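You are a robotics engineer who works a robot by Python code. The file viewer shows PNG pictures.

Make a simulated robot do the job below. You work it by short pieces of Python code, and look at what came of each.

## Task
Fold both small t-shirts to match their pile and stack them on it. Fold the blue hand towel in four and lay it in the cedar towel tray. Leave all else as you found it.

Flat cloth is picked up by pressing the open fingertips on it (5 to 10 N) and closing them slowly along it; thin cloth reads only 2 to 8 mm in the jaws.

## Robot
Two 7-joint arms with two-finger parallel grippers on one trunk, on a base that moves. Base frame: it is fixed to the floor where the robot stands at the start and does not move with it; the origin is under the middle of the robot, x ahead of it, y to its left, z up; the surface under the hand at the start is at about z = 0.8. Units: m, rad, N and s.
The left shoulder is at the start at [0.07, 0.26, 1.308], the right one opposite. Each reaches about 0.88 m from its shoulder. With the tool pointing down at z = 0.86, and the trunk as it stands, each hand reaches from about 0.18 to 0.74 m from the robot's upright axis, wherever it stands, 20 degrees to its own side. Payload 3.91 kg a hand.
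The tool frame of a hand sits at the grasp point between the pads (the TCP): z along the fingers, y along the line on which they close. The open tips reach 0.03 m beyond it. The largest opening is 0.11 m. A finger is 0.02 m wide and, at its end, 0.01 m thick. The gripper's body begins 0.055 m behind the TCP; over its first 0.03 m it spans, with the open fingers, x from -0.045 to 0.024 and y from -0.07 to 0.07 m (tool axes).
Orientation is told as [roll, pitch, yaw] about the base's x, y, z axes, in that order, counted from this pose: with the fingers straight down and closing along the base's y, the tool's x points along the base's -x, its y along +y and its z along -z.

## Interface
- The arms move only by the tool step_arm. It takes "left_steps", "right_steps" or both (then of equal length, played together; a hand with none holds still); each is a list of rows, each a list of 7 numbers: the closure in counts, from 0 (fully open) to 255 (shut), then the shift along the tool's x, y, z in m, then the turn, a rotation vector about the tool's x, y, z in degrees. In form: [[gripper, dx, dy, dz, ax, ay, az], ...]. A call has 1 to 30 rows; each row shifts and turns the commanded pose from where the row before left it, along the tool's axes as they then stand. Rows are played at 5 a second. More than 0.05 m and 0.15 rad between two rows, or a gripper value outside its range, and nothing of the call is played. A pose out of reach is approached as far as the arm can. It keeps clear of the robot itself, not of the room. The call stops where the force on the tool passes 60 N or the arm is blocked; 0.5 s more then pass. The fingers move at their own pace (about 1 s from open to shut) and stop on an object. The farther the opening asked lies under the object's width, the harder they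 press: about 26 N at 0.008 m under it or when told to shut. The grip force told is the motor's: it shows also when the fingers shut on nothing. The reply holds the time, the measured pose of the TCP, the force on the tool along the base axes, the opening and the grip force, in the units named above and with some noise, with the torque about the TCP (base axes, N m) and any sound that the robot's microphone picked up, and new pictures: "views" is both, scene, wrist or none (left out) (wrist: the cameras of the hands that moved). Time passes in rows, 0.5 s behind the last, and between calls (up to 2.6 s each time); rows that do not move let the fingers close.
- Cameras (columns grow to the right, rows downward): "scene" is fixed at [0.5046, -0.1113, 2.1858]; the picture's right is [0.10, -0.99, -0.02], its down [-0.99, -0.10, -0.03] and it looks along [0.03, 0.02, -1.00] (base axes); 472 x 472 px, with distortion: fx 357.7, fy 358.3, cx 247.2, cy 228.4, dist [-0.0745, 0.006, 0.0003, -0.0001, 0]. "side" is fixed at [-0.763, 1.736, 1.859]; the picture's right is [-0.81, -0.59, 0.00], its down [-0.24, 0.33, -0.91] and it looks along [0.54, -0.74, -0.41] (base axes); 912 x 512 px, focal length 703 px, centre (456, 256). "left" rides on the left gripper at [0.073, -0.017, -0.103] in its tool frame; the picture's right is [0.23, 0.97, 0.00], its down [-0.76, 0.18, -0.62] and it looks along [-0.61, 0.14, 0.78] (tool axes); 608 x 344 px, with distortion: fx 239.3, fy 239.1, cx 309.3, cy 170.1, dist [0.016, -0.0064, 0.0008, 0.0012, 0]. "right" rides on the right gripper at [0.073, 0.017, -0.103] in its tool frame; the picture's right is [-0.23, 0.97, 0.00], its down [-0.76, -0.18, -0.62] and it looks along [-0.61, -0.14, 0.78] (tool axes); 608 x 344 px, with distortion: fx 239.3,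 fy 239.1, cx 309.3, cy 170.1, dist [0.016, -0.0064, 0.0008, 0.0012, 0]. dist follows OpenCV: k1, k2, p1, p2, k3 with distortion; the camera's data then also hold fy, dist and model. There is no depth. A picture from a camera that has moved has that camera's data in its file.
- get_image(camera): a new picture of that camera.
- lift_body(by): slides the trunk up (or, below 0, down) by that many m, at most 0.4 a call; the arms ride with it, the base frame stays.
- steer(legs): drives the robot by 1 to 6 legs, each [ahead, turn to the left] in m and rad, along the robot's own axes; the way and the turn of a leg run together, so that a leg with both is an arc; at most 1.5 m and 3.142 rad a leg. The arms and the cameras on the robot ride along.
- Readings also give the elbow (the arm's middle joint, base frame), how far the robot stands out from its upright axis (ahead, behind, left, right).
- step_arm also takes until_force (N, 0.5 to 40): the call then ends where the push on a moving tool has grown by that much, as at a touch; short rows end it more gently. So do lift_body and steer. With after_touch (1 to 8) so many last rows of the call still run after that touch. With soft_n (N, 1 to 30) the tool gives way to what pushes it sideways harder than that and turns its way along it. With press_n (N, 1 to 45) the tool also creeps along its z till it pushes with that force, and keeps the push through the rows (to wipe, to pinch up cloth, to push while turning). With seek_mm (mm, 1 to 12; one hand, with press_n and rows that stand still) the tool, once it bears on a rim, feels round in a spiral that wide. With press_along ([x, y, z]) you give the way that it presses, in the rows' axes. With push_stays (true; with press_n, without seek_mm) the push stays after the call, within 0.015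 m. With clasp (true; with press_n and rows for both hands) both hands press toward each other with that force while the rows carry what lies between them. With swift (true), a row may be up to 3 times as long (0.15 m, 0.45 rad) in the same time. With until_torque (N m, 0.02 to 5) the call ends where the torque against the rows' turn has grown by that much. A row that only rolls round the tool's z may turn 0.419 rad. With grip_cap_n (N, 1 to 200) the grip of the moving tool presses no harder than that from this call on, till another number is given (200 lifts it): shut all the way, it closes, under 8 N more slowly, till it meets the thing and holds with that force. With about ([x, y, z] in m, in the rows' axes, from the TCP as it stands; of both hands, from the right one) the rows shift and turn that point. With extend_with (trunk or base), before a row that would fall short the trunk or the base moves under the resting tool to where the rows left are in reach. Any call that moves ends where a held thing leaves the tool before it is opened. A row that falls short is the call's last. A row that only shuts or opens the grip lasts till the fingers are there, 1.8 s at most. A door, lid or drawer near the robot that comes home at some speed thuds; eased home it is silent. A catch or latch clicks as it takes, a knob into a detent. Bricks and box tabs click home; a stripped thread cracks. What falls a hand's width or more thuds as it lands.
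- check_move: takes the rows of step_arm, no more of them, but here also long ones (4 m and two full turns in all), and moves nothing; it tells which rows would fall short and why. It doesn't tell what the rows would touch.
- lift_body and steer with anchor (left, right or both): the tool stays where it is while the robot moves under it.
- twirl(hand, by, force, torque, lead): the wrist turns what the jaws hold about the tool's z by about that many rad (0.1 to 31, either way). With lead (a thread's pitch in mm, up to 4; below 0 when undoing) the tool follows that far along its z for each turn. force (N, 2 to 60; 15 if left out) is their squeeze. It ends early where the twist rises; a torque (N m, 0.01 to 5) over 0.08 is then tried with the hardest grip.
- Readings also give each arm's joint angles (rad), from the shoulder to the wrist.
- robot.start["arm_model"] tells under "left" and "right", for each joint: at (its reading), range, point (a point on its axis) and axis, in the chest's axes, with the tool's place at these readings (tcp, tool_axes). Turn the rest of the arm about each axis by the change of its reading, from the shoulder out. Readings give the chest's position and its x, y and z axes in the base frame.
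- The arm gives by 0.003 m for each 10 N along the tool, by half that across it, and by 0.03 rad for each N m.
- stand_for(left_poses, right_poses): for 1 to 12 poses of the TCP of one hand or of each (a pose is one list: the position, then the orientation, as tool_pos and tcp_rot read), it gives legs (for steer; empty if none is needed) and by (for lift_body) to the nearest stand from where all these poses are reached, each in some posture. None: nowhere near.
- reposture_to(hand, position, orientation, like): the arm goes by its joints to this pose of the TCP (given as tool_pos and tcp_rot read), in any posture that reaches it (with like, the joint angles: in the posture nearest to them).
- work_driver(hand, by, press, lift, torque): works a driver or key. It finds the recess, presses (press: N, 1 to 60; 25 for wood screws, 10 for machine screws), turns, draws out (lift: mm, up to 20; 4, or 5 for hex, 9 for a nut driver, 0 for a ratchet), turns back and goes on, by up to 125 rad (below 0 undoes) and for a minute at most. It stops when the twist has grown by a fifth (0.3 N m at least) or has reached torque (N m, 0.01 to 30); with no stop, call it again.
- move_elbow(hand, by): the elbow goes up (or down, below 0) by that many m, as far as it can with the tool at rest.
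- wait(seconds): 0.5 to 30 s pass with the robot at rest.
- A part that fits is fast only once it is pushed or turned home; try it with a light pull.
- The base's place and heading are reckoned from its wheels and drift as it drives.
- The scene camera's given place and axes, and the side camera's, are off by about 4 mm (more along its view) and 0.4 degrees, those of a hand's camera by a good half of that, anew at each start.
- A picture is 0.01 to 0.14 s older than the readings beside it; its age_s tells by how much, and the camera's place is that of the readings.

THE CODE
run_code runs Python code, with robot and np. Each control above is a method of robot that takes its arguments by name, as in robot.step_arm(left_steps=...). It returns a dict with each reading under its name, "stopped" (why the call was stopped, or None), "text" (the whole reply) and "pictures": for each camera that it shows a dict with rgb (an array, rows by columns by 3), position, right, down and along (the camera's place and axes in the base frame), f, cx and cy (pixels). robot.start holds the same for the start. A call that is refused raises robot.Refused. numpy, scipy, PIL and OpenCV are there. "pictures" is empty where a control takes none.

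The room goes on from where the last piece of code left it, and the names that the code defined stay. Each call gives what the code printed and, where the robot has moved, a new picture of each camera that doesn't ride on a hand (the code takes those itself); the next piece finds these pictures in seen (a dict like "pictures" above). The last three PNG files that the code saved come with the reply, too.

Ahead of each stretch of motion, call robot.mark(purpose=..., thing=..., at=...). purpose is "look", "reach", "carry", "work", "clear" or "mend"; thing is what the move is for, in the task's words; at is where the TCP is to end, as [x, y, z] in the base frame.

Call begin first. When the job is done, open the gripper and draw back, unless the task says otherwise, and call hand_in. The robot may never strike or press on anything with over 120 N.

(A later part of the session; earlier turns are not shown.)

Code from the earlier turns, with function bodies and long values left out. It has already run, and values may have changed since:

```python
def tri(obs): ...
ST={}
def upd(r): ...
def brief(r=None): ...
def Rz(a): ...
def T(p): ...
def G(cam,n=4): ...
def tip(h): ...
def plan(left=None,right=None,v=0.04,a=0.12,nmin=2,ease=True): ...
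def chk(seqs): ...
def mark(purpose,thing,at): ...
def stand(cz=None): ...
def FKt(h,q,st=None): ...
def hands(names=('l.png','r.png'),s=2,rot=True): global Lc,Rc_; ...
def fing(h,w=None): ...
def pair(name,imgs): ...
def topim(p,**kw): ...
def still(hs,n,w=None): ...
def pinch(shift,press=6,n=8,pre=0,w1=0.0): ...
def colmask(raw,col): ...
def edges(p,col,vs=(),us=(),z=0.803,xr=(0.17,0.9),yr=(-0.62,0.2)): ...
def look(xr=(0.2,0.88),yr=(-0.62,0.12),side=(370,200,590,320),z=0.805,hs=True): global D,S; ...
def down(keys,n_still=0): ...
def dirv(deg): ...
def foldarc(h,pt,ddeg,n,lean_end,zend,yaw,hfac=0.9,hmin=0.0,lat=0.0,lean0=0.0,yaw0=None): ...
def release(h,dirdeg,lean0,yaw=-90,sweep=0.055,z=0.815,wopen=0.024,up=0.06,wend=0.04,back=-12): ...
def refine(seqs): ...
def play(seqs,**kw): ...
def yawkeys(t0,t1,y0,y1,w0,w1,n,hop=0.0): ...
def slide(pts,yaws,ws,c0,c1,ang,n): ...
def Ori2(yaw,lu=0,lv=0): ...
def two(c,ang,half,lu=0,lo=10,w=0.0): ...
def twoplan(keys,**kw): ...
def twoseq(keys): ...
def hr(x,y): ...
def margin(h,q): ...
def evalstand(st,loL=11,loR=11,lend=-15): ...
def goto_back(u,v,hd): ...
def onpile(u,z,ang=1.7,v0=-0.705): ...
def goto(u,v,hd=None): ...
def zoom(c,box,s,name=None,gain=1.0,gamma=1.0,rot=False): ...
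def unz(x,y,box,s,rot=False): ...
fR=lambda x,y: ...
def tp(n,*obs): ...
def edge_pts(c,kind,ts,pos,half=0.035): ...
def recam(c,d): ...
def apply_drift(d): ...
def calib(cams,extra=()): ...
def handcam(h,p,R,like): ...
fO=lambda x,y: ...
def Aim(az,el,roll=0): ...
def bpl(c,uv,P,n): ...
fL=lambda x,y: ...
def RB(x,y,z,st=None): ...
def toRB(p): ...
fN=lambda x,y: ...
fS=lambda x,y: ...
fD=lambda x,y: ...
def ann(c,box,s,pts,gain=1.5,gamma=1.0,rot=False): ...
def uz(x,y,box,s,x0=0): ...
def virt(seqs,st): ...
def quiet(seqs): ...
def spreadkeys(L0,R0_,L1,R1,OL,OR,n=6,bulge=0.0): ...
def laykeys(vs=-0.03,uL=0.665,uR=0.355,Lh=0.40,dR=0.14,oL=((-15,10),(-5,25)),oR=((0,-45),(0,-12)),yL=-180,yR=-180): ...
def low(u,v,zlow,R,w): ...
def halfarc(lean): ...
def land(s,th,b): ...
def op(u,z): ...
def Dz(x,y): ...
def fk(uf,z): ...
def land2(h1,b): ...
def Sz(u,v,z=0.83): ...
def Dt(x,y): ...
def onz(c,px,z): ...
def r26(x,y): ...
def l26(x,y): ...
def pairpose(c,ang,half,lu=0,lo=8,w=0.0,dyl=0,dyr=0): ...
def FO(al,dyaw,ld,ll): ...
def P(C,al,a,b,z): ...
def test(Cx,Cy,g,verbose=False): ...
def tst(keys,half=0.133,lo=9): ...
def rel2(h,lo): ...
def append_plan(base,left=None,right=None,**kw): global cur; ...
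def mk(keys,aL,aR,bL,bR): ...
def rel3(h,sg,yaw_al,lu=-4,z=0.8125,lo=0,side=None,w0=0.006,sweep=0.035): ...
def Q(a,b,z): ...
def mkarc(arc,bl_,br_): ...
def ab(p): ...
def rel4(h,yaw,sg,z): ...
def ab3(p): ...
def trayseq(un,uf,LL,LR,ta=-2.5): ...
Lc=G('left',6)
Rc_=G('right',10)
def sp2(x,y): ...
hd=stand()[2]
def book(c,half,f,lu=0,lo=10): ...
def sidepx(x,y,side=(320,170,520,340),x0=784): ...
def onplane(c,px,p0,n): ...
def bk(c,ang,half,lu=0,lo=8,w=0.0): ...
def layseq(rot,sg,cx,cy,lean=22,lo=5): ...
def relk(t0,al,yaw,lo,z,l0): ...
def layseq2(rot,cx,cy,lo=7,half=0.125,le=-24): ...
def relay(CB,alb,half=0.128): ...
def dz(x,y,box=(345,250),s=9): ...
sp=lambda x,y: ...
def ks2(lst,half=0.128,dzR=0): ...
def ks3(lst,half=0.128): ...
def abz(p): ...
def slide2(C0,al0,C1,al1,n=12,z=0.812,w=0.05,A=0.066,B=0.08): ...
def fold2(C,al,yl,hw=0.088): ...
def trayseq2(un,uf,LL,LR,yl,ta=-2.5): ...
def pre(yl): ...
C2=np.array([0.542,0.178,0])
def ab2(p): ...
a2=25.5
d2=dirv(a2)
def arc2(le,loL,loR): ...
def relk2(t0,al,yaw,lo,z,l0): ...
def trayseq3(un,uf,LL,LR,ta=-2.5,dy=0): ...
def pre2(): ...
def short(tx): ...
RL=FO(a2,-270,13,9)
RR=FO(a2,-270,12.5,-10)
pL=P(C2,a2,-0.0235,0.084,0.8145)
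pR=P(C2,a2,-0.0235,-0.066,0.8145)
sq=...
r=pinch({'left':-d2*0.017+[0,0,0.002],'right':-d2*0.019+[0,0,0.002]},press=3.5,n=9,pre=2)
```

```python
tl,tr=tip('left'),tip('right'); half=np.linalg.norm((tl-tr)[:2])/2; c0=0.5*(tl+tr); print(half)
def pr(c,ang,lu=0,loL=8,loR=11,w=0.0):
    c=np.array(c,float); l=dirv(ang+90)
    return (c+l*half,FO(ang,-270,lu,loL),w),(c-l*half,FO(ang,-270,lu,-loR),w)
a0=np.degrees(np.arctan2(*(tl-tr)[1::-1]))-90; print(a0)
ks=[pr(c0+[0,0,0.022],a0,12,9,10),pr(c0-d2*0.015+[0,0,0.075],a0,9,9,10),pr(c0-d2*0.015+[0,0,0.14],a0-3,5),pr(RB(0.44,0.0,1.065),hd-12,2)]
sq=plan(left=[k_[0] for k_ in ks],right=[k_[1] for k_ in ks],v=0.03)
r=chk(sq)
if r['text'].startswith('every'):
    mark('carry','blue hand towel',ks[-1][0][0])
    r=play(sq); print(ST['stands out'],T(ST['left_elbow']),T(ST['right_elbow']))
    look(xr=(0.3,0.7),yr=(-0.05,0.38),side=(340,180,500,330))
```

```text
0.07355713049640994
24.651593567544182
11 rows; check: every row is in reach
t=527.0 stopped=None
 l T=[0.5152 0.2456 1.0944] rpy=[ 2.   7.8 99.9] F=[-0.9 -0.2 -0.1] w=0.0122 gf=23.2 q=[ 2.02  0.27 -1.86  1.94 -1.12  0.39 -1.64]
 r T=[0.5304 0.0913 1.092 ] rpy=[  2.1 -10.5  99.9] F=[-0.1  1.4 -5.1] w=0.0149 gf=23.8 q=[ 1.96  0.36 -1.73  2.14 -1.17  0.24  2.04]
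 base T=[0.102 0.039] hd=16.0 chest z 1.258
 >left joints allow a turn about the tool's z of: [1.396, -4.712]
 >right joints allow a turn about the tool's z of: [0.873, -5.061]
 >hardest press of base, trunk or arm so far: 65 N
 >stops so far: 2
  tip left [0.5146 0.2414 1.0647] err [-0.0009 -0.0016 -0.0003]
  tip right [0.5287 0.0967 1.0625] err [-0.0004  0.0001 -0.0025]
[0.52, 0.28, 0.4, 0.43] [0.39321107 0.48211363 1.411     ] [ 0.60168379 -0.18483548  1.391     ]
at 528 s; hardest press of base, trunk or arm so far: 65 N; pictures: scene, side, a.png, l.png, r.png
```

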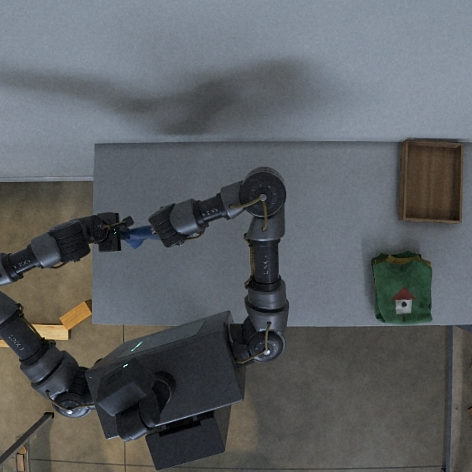

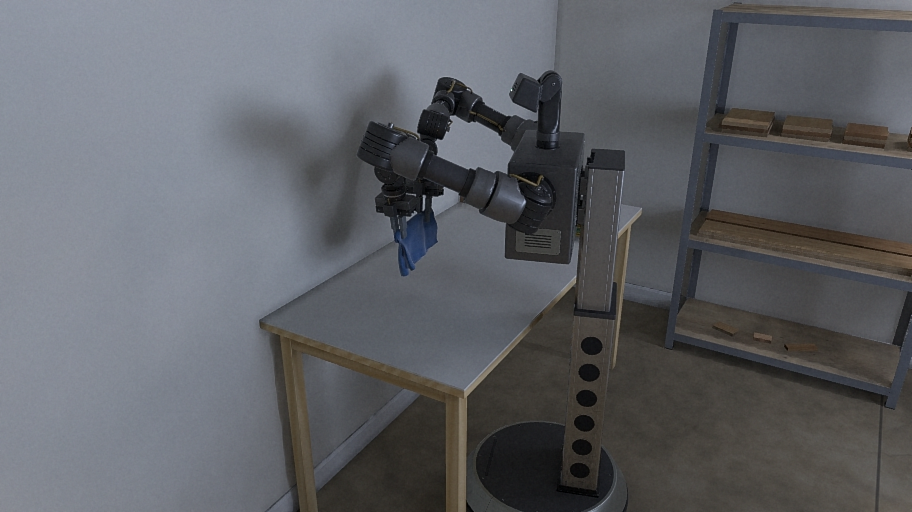

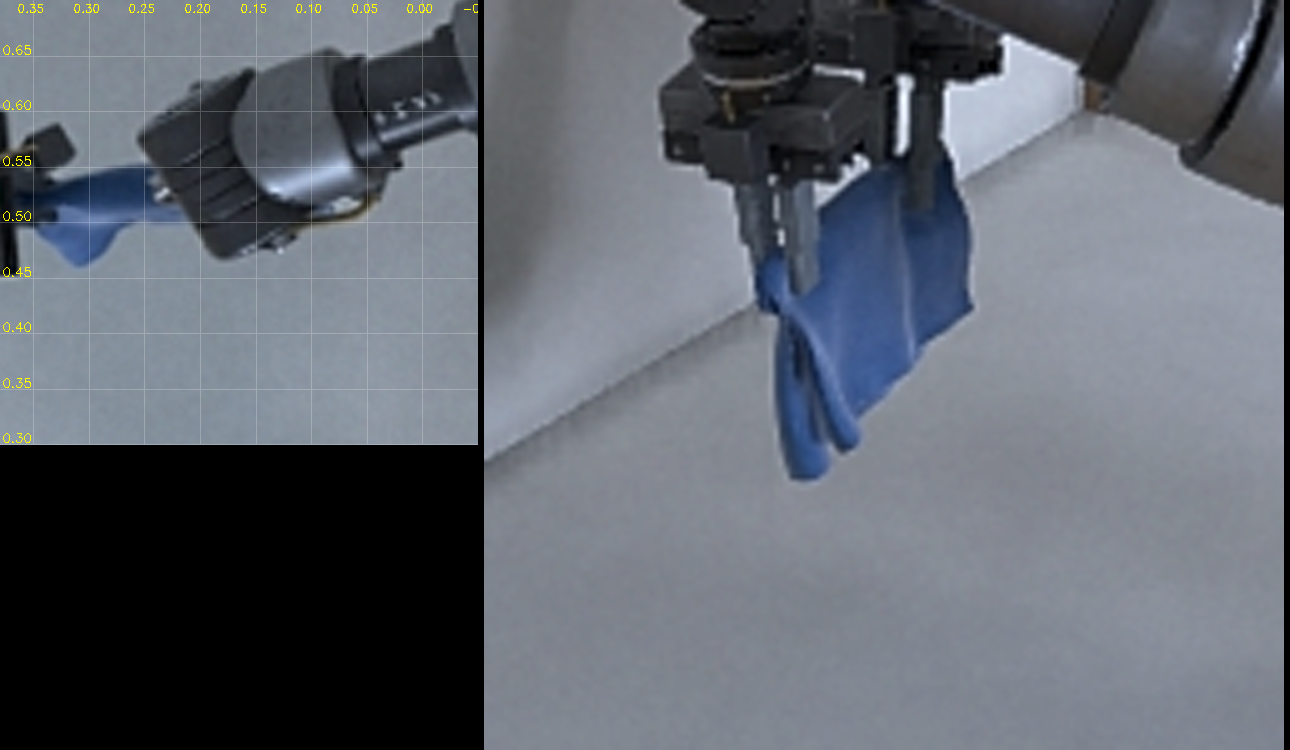

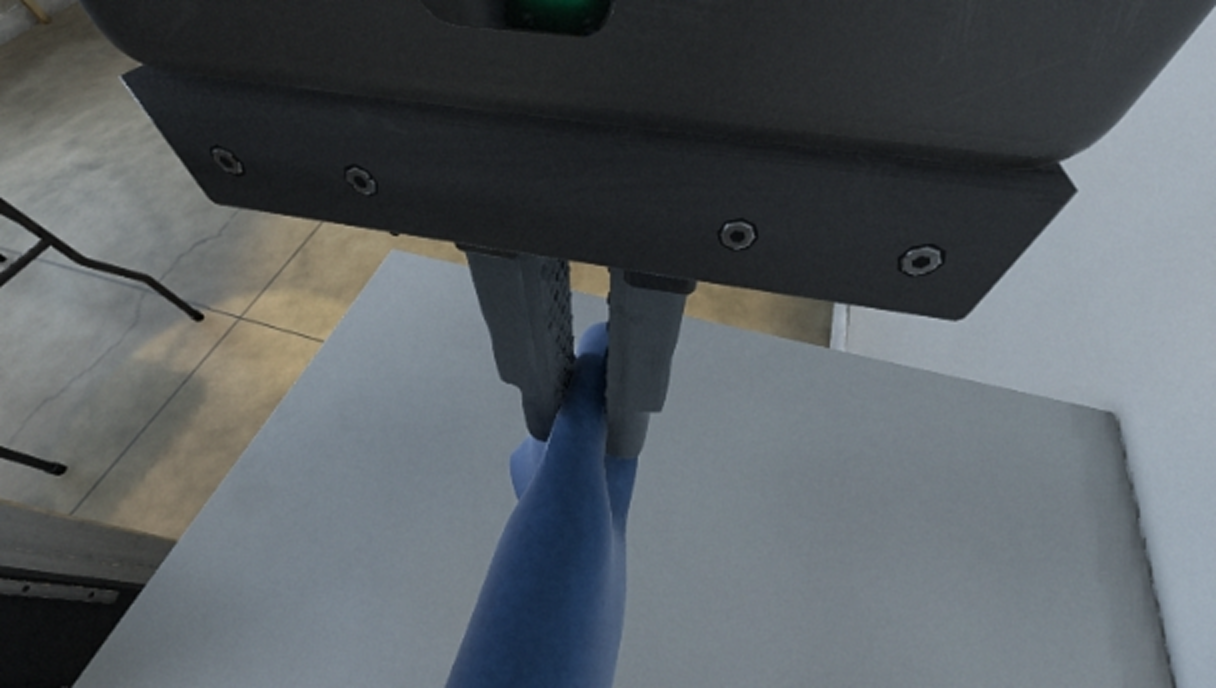

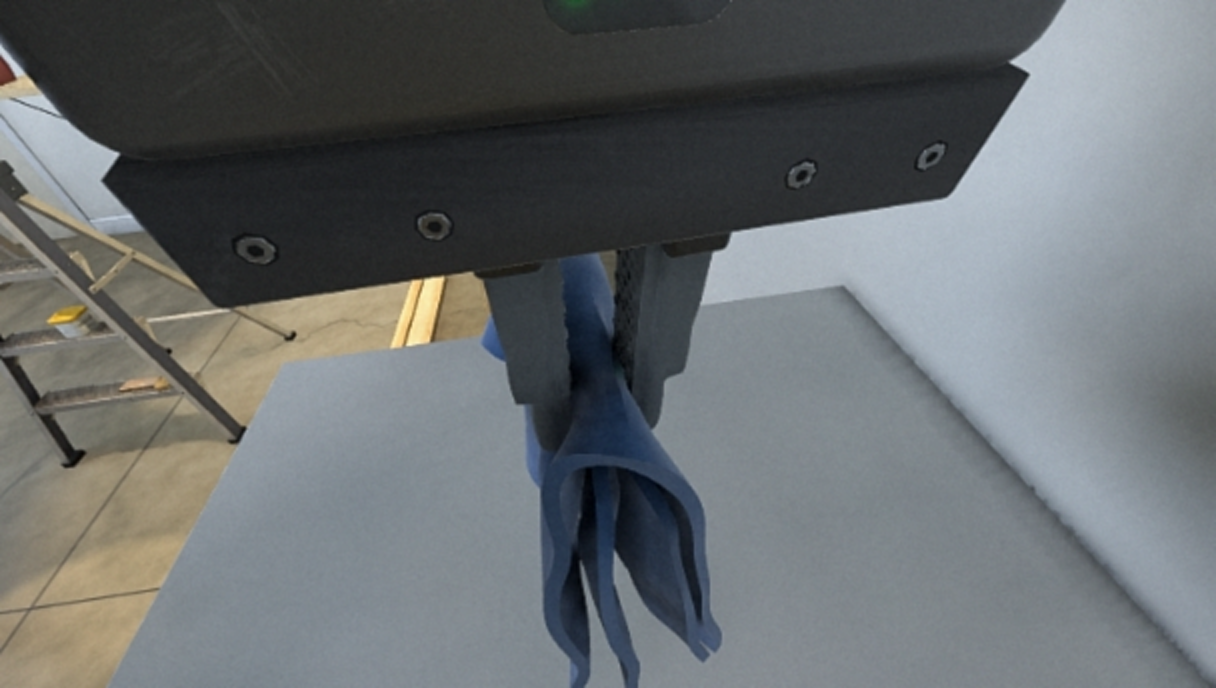

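```python
mark('carry','blue hand towel',RB(0.44,0,1.065,(0.016,-0.405,-90)))
r=upd(robot.steer(legs=[[-0.125,-1.873],[0.50,0.0]])); brief(r); print(stand())
hands()
S=G('scene',4); zoom(S,(180,120,472,472),3,'s.png',gain=1.4)
```

```text
t=535.7 stopped=None
 l T=[ 0.0992 -0.8419  1.0939] rpy=[ 1.7  7.7 -6.9] F=[-0.6  0.7  0.2] w=0.0113 gf=20.0 q=[ 2.02  0.27 -1.86  1.94 -1.12  0.38 -1.64]
 r T=[-0.0529 -0.8128  1.0913] rpy=[  2.2 -10.5  -7. ] F=[ 1.9 -1.  -4.8] w=0.0144 gf=22.6 q=[ 1.95  0.36 -1.73  2.14 -1.17  0.24  2.04]
 base T=[ 0.024 -0.385] hd=-90.4 chest z 1.258
 >hardest press of base, trunk or arm so far: 65 N
 >stops so far: 2
(np.float64(0.023625776631256527), np.float64(-0.38510013016682637), np.float64(-89.1381633960488), 1.2584)
at 537 s; hardest press of base, trunk or arm so far: 65 N; pictures: scene, side, l.png, r.png, s.png
```

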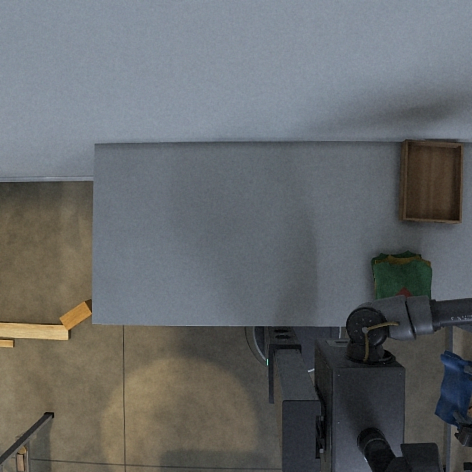

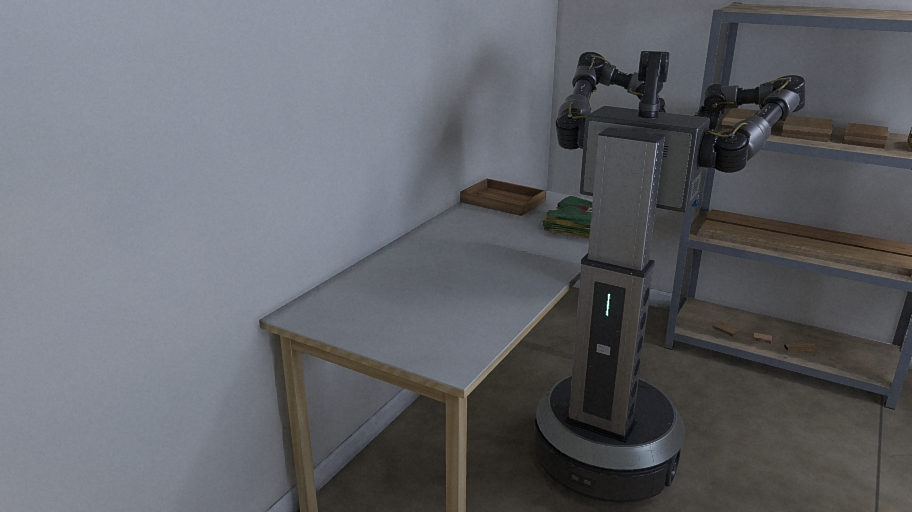

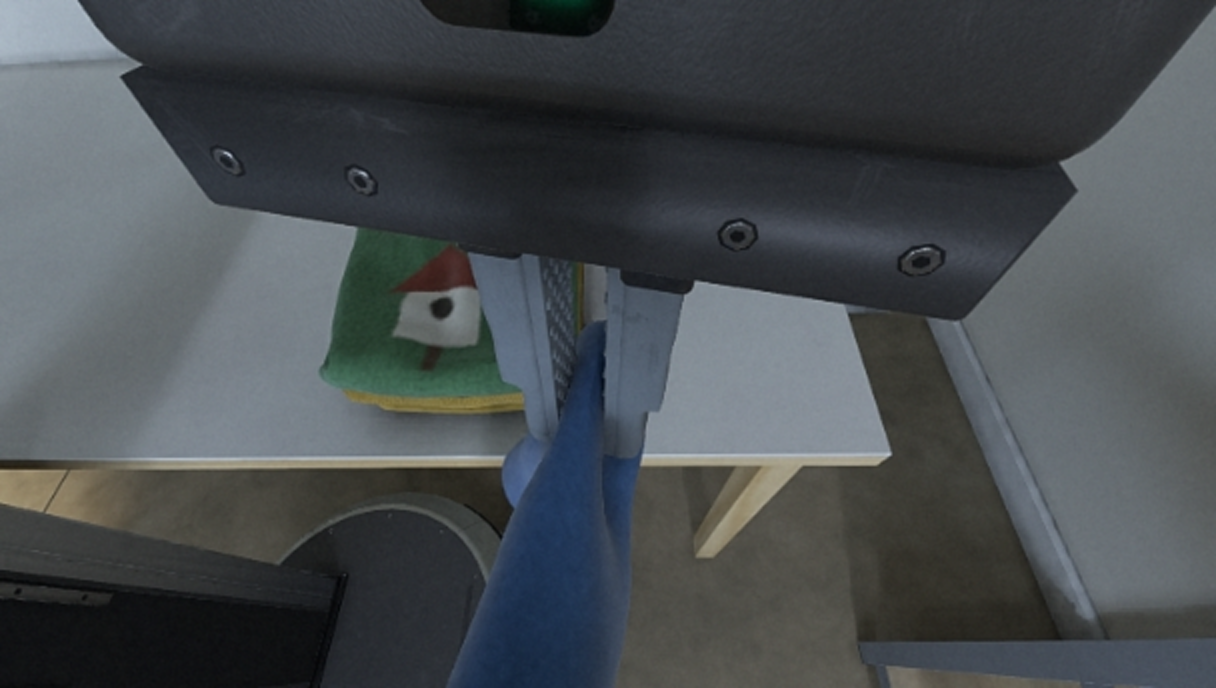

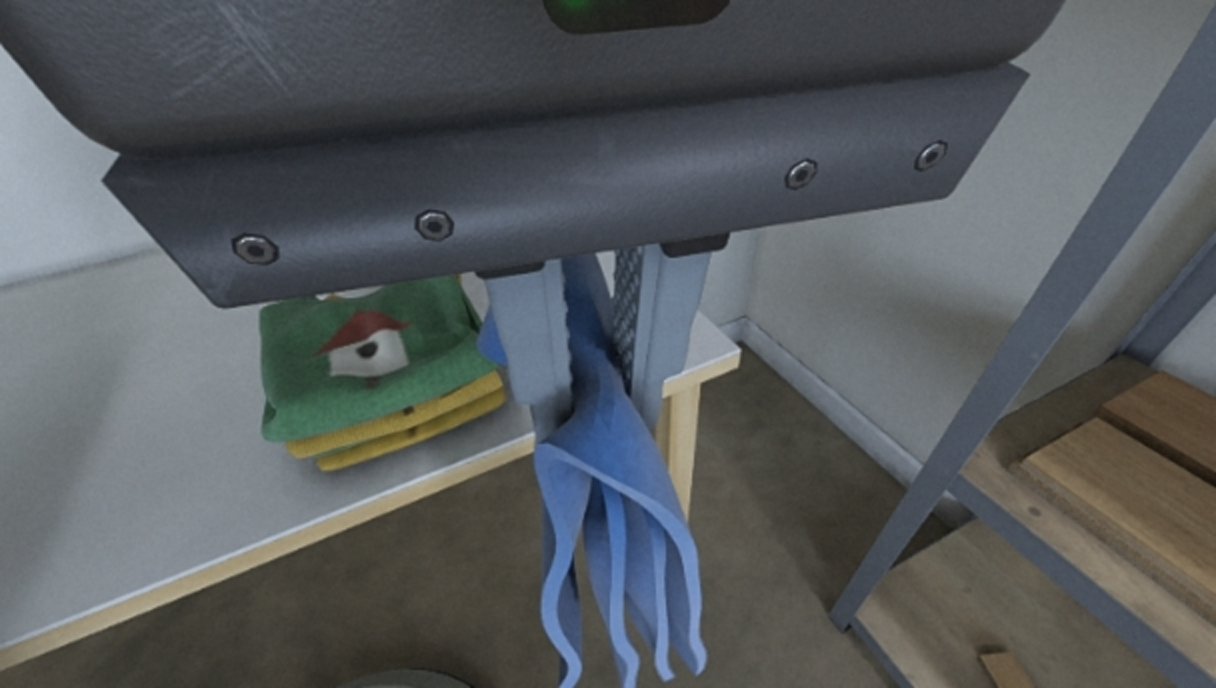

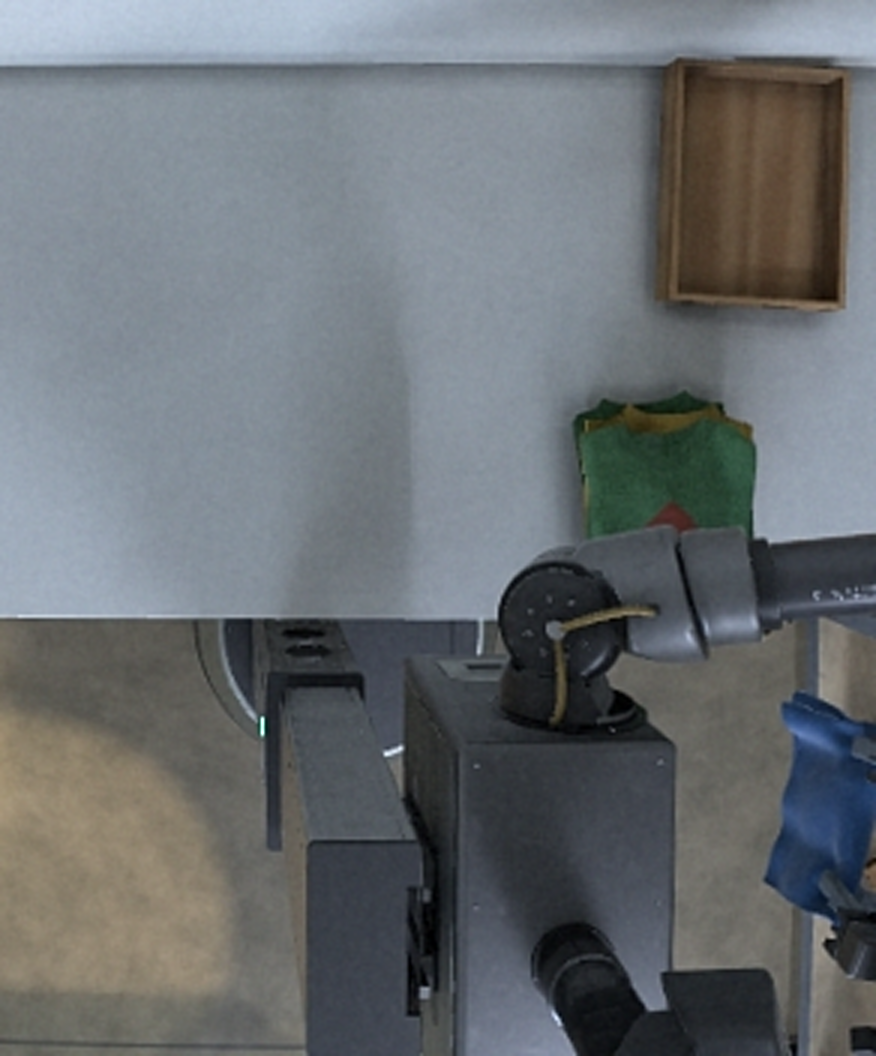

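```python
for c,qs in ((Lc,((100,461),(400,458),(700,457),(889,455))),(Rc_,((20,641),(300,526),(520,437),(740,349)))):
    print([onz(c,hr(*q),0.80).round(4)[:2] for q in qs])
X,res=tri([(Lc,hr(441,307)),(Rc_,hr(366,349))]); print('hole',X,res)
print('hole scene',onz(S,np.array([403.5,305.0]),X[2]))
print(tri([(Lc,hr(889,455)),(Rc_,hr(740,349))]))
```

```text
[array([ 0.1653, -0.3654]), array([ 0.1696, -0.6457]), array([ 0.1721, -0.9102]), array([ 0.1752, -1.067 ])]
[array([ 0.1684, -0.3992]), array([ 0.1738, -0.5997]), array([ 0.177 , -0.8046]), array([ 0.1799, -1.0718])]
hole [ 0.26320565 -0.69821622  0.89784635] [array([-0.3, -0.2]), array([0.3, 0.1])]
hole scene [ 0.26069301 -0.69921513  0.89784635]
(array([ 0.17128916, -1.06259158,  0.81041181]), [array([-0.8, -0.2]), array([ 0.5, -0.1])])
at 537 s; hardest press of base, trunk or arm so far: 65 N; pictures: none, as the robot has not moved
```

```python
apply_drift(np.array([0.002,0.003,-0.0157])); print(stand())
mark('carry','blue hand towel',RB(0.44,0,1.065,(0.155,-0.625,-26)))
r=upd(robot.steer(legs=[[0.025,0.0],[0.27,1.117]])); brief(r); print(stand())
hands()
S=G('scene',6); zoom(S,(300,120,472,400),4,'s.png',gain=1.4)
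```

```text
(np.float64(0.019577041268261063), np.float64(-0.38242357893127205), np.float64(-90.03770713440417), 1.2584)
t=540.7 stopped=None
 l T=[ 0.5957 -0.7594  1.0951] rpy=[ 1.6  7.5 57.5] F=[-0.7  0.   0. ] w=0.0115 gf=21.1 q=[ 2.02  0.27 -1.86  1.94 -1.12  0.38 -1.64]
 r T=[ 0.5028 -0.8826  1.0917] rpy=[  2.2 -10.7  57.4] F=[ 1.3  1.7 -4.8] w=0.0140 gf=20.9 q=[ 1.95  0.37 -1.73  2.14 -1.17  0.24  2.04]
 base T=[ 0.153 -0.624] hd=-26.2 chest z 1.258
 >hardest press of base, trunk or arm so far: 65 N
 >stops so far: 2
(np.float64(0.15303691122792445), np.float64(-0.624077035580147), np.float64(-25.75184252072581), 1.2584)
at 542 s; hardest press of base, trunk or arm so far: 65 N; pictures: scene, side, l.png, r.png, s.png
```

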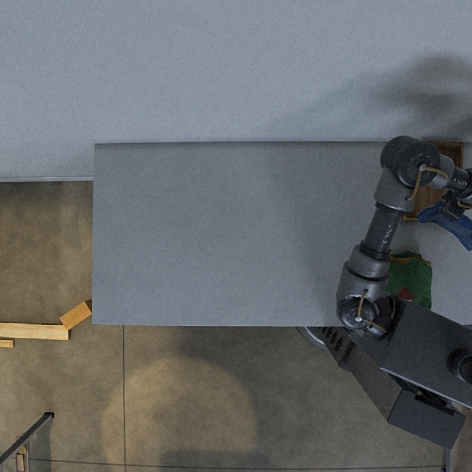

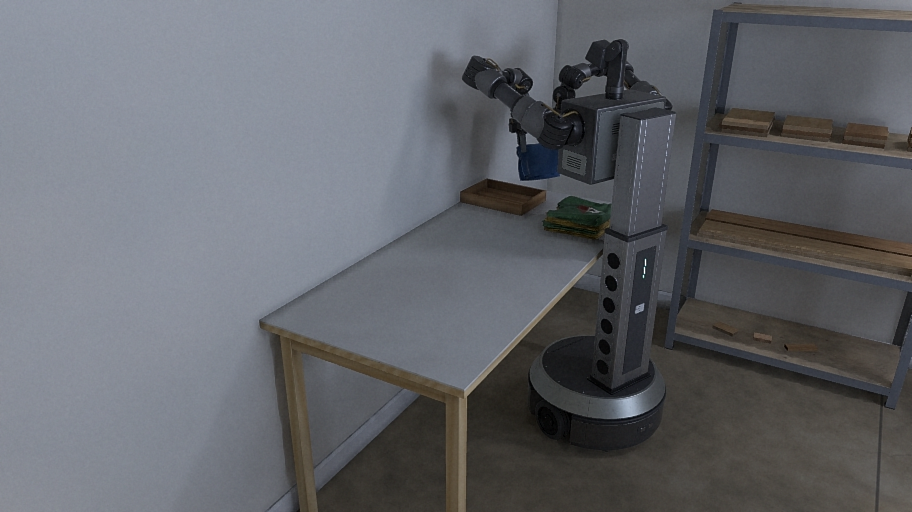

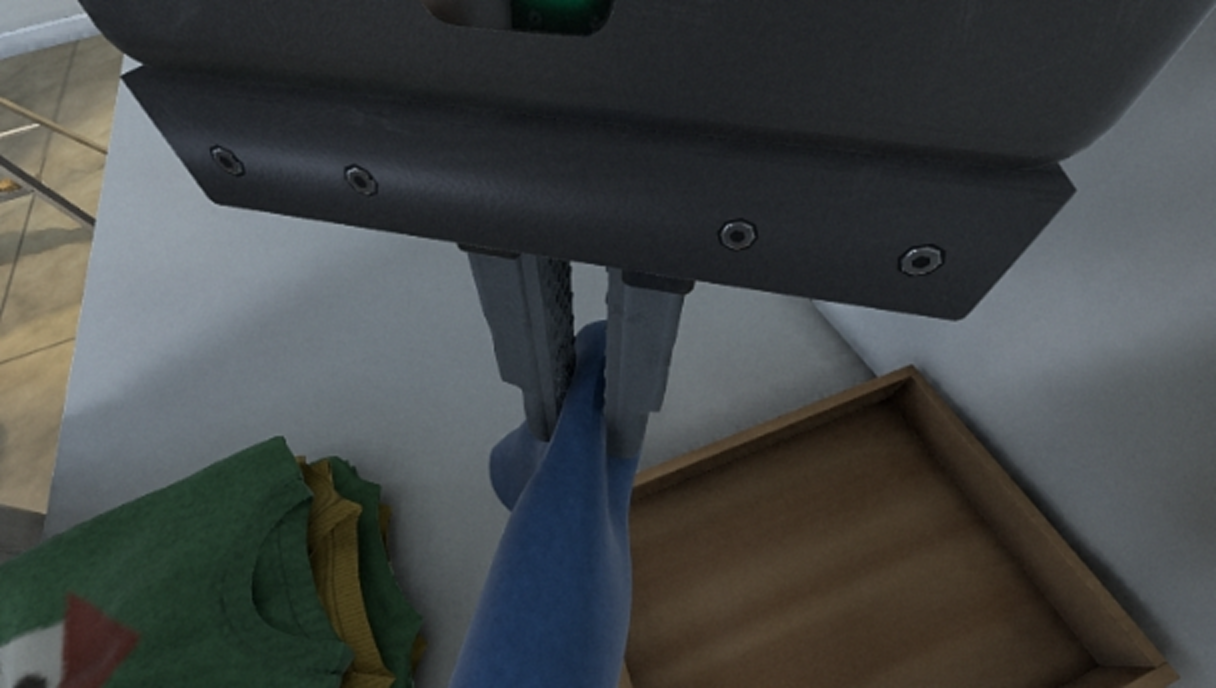

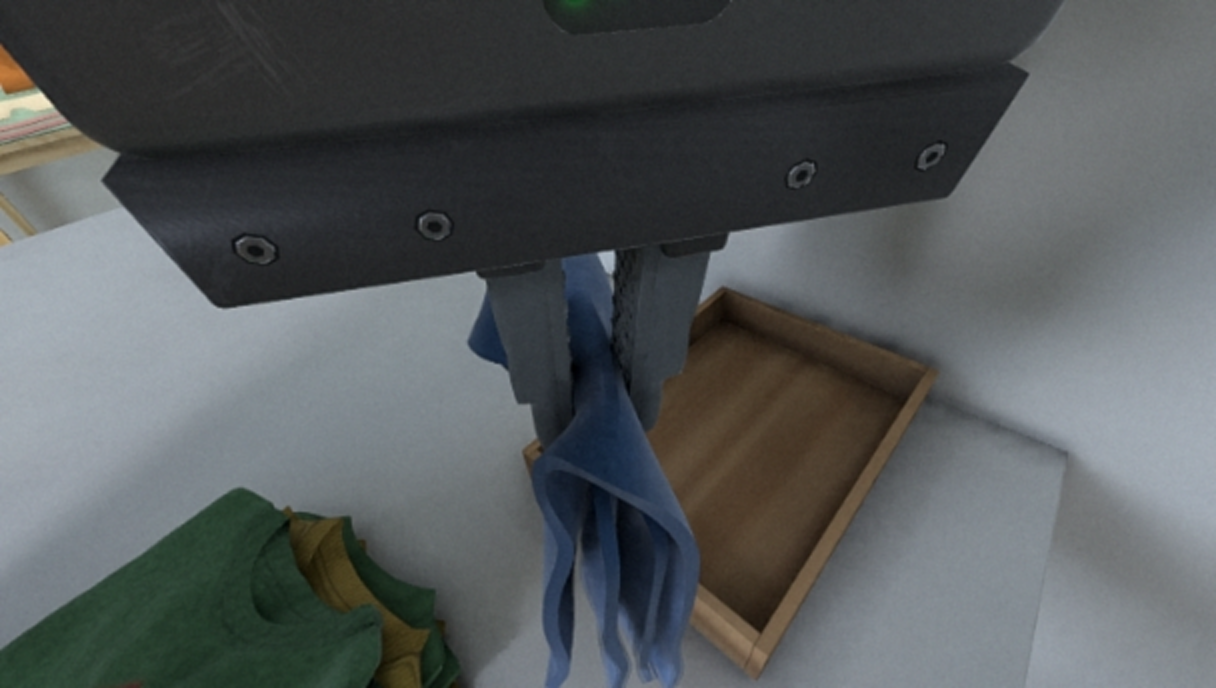

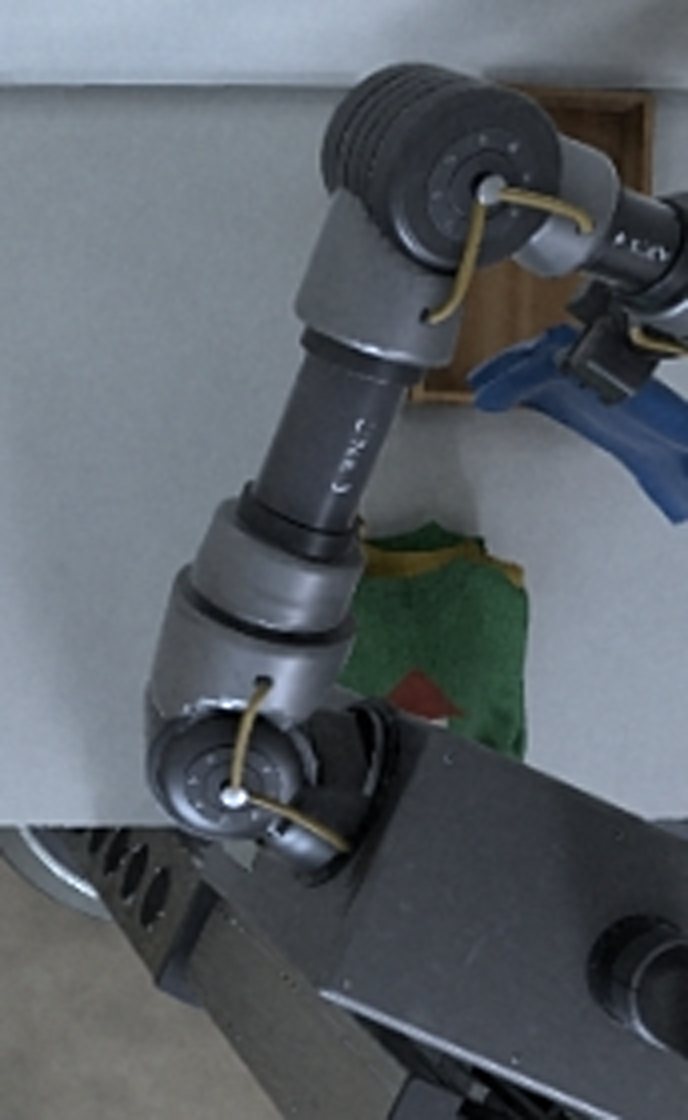

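```python
print('far-left rim',tri([(Lc,hr(912,366)),(Rc_,hr(724,288))]))
print('far-right rim',tri([(Lc,hr(1179,680)),(Rc_,hr(937,373))]))
print('far-left floor',tri([(Lc,hr(897,402)),(Rc_,hr(722,321))]))
print('far-right floor',tri([(Lc,hr(1098,665)),(Rc_,hr(900,401))]))
for nm,c,q,z in (('FL rim',Lc,(912,366),0.852),('FR rim',Rc_,(937,373),0.852),('NR rim',Rc_,(757,678),0.852),('NL rim',Rc_,(523,451),0.852),('NR in',Rc_,(755,648),0.852),('left rim in',Lc,(640,484),0.852),('left rim out',Lc,(640,472),0.852),('left rim in2',Lc,(900,378),0.852),
    ('right in',Rc_,(915,382),0.852),('wall',Lc,(830,325),0.80),('wall',Rc_,(1000,425),0.80),('edge',Lc,(50,480),0.8),('edge',Lc,(105,170),0.8)):
    print(nm,onz(c,hr(*q),z).round(4))
print(T(ST['left_elbow']),T(ST['right_elbow']),tip('left'),tip('right'))
```

```text
far-left rim (array([ 0.873704  , -0.74389035,  0.84879551]), [array([-0.8, -0.1]), array([ 0.5, -0.2])])
far-right rim (array([ 0.85146502, -0.96612557,  0.85437023]), [array([0.5, 0.1]), array([-0.2,  0.1])])
far-left floor (array([ 0.86254098, -0.75544628,  0.81391452]), [array([2.1, 0.3]), array([-1.2,  0.5])])
far-right floor (array([ 0.83834465, -0.9519195 ,  0.8212189 ]), [array([2.8, 0.9]), array([-1.4,  0.6])])
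FL rim [ 0.8701 -0.7438  0.852 ]
FR rim [ 0.854 -0.966  0.852]
NR rim [ 0.5409 -0.9451  0.852 ]
NL rim [ 0.5699 -0.7221  0.852 ]
NR in [ 0.554  -0.9376  0.852 ]
left rim in [ 0.6278 -0.733   0.852 ]
left rim out [ 0.6319 -0.7251  0.852 ]
left rim in2 [ 0.854  -0.7481  0.852 ]
right in [ 0.8318 -0.9539  0.852 ]
wall [ 0.8775 -0.6629  0.8   ]
wall [ 0.8787 -1.0295  0.8   ]
edge [ 0.1616 -0.4863  0.8   ]
edge [ 0.1718 -0.0103  0.8   ]
[ 0.66813939 -0.50381912  1.412     ] [ 0.36769725 -1.13377191  1.389     ] [ 0.59266852 -0.76200785  1.06536871] [ 0.50528897 -0.87747045  1.06224429]
at 542 s; hardest press of base, trunk or arm so far: 65 N; pictures: none, as the robot has not moved
```

```python
hd=stand()[2]
TC=np.array([0.708,-0.844,0]); ta=-4.0; te=dirv(ta); ts=dirv(ta-90)
def TP(e,s,z): return TC+te*e+ts*s+[0,0,z]
def tpose(s,z,LL,LR,dy=4,w=0.0,e0=-0.006):
    return (TP(e0+0.083,s,z),Rz(np.radians(ta))@Ori2(-360+dy,*LL),w),(TP(e0+0.083-2*half,s,z),Rz(np.radians(ta))@Ori2(-360+dy,*LR),w)
def traypath(lv,dy0):
    ks=[pr(0.5*(tip('left')+tip('right'))*0.45+0.55*TP(0,-0.16,1.0)+[0,0.03,0],-66,0,5,13)]
    for s,z,f,dy in((-0.165,0.975,0,dy0),(-0.135,0.948,0.1,dy0),(-0.09,0.932,0.3,dy0*0.8),(-0.04,0.908,0.55,dy0*0.5),(0.008,0.878,0.8,2),(0.026,0.853,0.95,1),(0.031,0.834,1,0)):
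        ks.append(tpose(s,z,(1,8+(lv-8)*f),(-15,-13+7*f),dy))
    return {'left':[k_[0] for k_ in ks],'right':[k_[1] for k_ in ks]}
for lv in (2,6,10):
    for dy0 in (3,7):
        k=traypath(lv,dy0); sq=plan(left=k['left'],right=k['right'],v=0.025,a=0.1)
        rel={h:[(k[h][-1][0]+ts*0.018,k[h][-1][1],0.046),(k[h][-1][0]+ts*0.018+[0,0,0.07],k[h][-1][1],0.046)] for h in k}
        print(lv,dy0,len(sq['left']),short(quiet({h:sq[h][:28]+rel[h] for h in sq})))
```

```text
2 3 23 left hand : row 21, 22, 23, 24, 25 (row 21: joint 3, 7 at its end ; short by 0.022 m and 0.017 rad
2 7 23 left hand : row 21, 22, 23, 24, 25 (row 21: joint 3, 7 at its end ; short by 0.022 m and 0.017 rad
6 3 23 left hand : row 22, 23, 24, 25 (row 22: joint 3, 7 at its end ; short by 0.015 m and 0.017 rad
6 7 23 left hand : row 22, 23, 24, 25 (row 22: joint 3, 7 at its end ; short by 0.015 m and 0.017 rad
10 3 23 left hand : row 24 (row 24: joint 3, 7 at its end ; short by 0.01 m and 0.0 rad
10 7 23 left hand : row 24 (row 24: joint 3, 7 at its end ; short by 0.01 m and 0.0 rad
at 542 s; hardest press of base, trunk or arm so far: 65 N; pictures: scene, side
```

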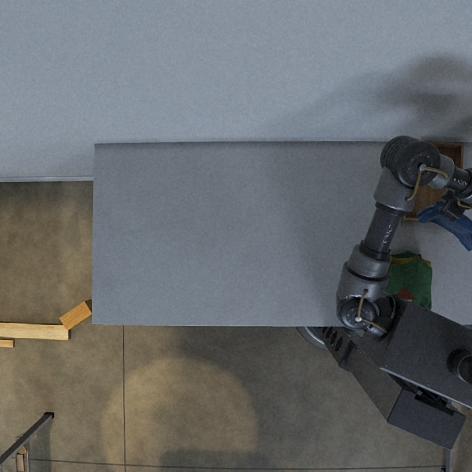

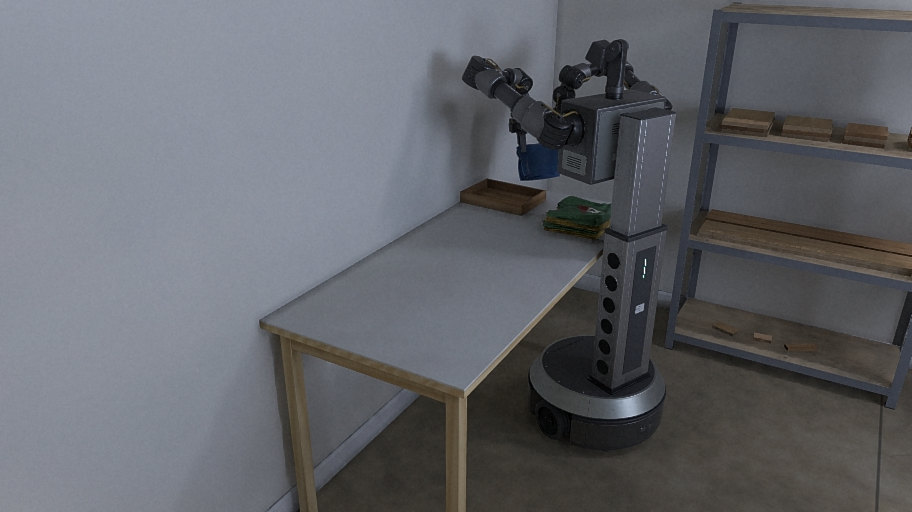

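```python
def traypath(lv,lu,rv,e0,dye):
    ks=[pr(0.5*(tip('left')+tip('right'))*0.45+0.55*TP(0,-0.16,1.0)+[0,0.03,0],-66,0,5,13)]
    for s,z,f in((-0.165,0.975,0),(-0.135,0.948,0.1),(-0.09,0.932,0.3),(-0.04,0.908,0.55),(0.008,0.878,0.8),(0.026,0.853,0.95),(0.031,0.834,1)):
        ks.append(tpose(s,z,(1+(lu-1)*f,5+(lv-5)*f),(-15,-10+(rv+10)*f),5+(dye-5)*f,e0=e0))
    return {'left':[k_[0] for k_ in ks],'right':[k_[1] for k_ in ks]}
for lv,lu,rv,e0,dye in ((10,1,-4,-0.016,3),(10,-2,-4,-0.012,3),(13,0,-2,-0.012,3),(12,0,2,-0.014,3),(8,-2,-4,-0.016,4)):
        k=traypath(lv,lu,rv,e0,dye); sq=plan(left=k['left'],right=k['right'],v=0.025,a=0.1)
        rel={h:[(k[h][-1][0]+ts*0.024,k[h][-1][1],0.046),(k[h][-1][0]+ts*0.018+[0,0,0.07],k[h][-1][1],0.046)] for h in k}
        print((lv,lu,rv,e0,dye),len(sq['left']),short(quiet({h:sq[h][:28]+rel[h] for h in sq})))
```

```text
(10, 1, -4, -0.016, 3) 23 every row is in reach
(10, -2, -4, -0.012, 3) 23 every row is in reach
(13, 0, -2, -0.012, 3) 23 every row is in reach
(12, 0, 2, -0.014, 3) 23 every row is in reach
(8, -2, -4, -0.016, 4) 23 every row is in reach
at 542 s; hardest press of base, trunk or arm so far: 65 N; pictures: scene, side
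```

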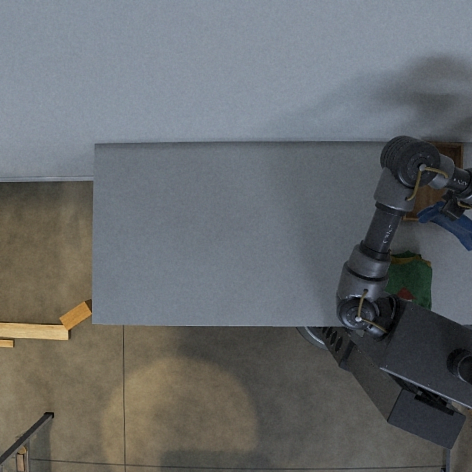

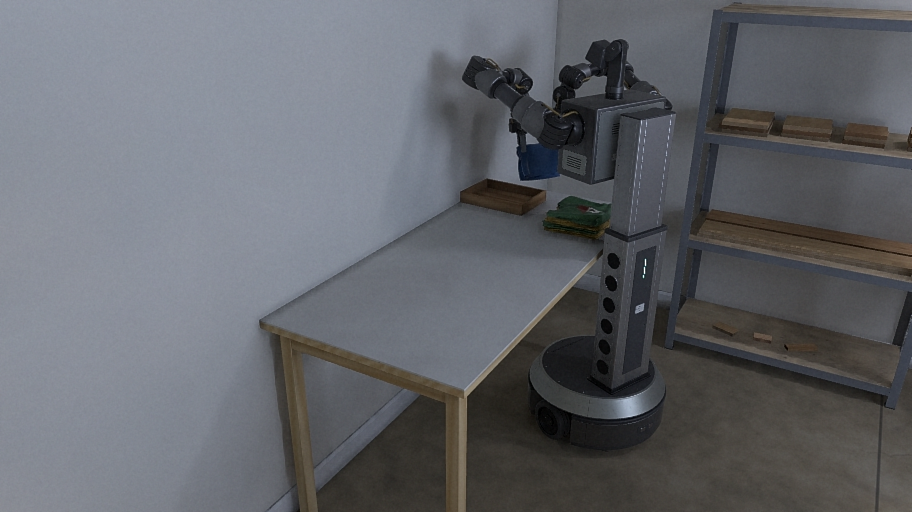

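```python
k=traypath(10,0,-4,-0.013,3)
sq=plan(left=k['left'][:2],right=k['right'][:2],v=0.03,a=0.11)
r=chk(sq)
if r['text'].startswith('every'):
    mark('carry','blue hand towel',k['left'][-1][0])
    r=play(sq); print(T(ST['left_elbow']),T(ST['right_elbow']))
    look(xr=(0.4,0.9),yr=(-1.02,-0.5),side=(440,110,600,240),z=0.85)
```

```text
11 rows; check: every row is in reach
t=544.7 stopped=None
 l T=[ 0.791  -0.6817  1.0038] rpy=[-4.6  1.3  6.6] F=[-1.8 -0.5  0.1] w=0.0112 gf=19.9 q=[ 2.01  0.32 -2.47  1.54 -0.74  0.45 -3.  ]
 r T=[ 0.6356 -0.6781  1.0025] rpy=[  8.7 -15.8   5.7] F=[ 2.   0.4 -2.4] w=0.0139 gf=20.7 q=[ 1.71 -0.25 -1.76  1.53 -1.14 -0.09  2.89]
 base T=[ 0.153 -0.624] hd=-26.2 chest z 1.259
 >left joints allow a turn about the tool's z of: [0.0, -6.283]
 >right joints allow a turn about the tool's z of: [0.175, -2.793]
 >hardest press of base, trunk or arm so far: 65 N
 >stops so far: 2
  tip left [ 0.7904 -0.6841  0.9739] err [ 0.0011  0.0001 -0.0011]
  tip right [ 0.6437 -0.6735  0.974 ] err [ 0.0011  0.0006 -0.001 ]
[ 0.6814928  -0.47894572  1.392     ] [ 0.48177162 -0.93244373  1.303     ]
at 545 s; hardest press of base, trunk or arm so far: 65 N; pictures: scene, side, a.png, l.png, r.png
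```

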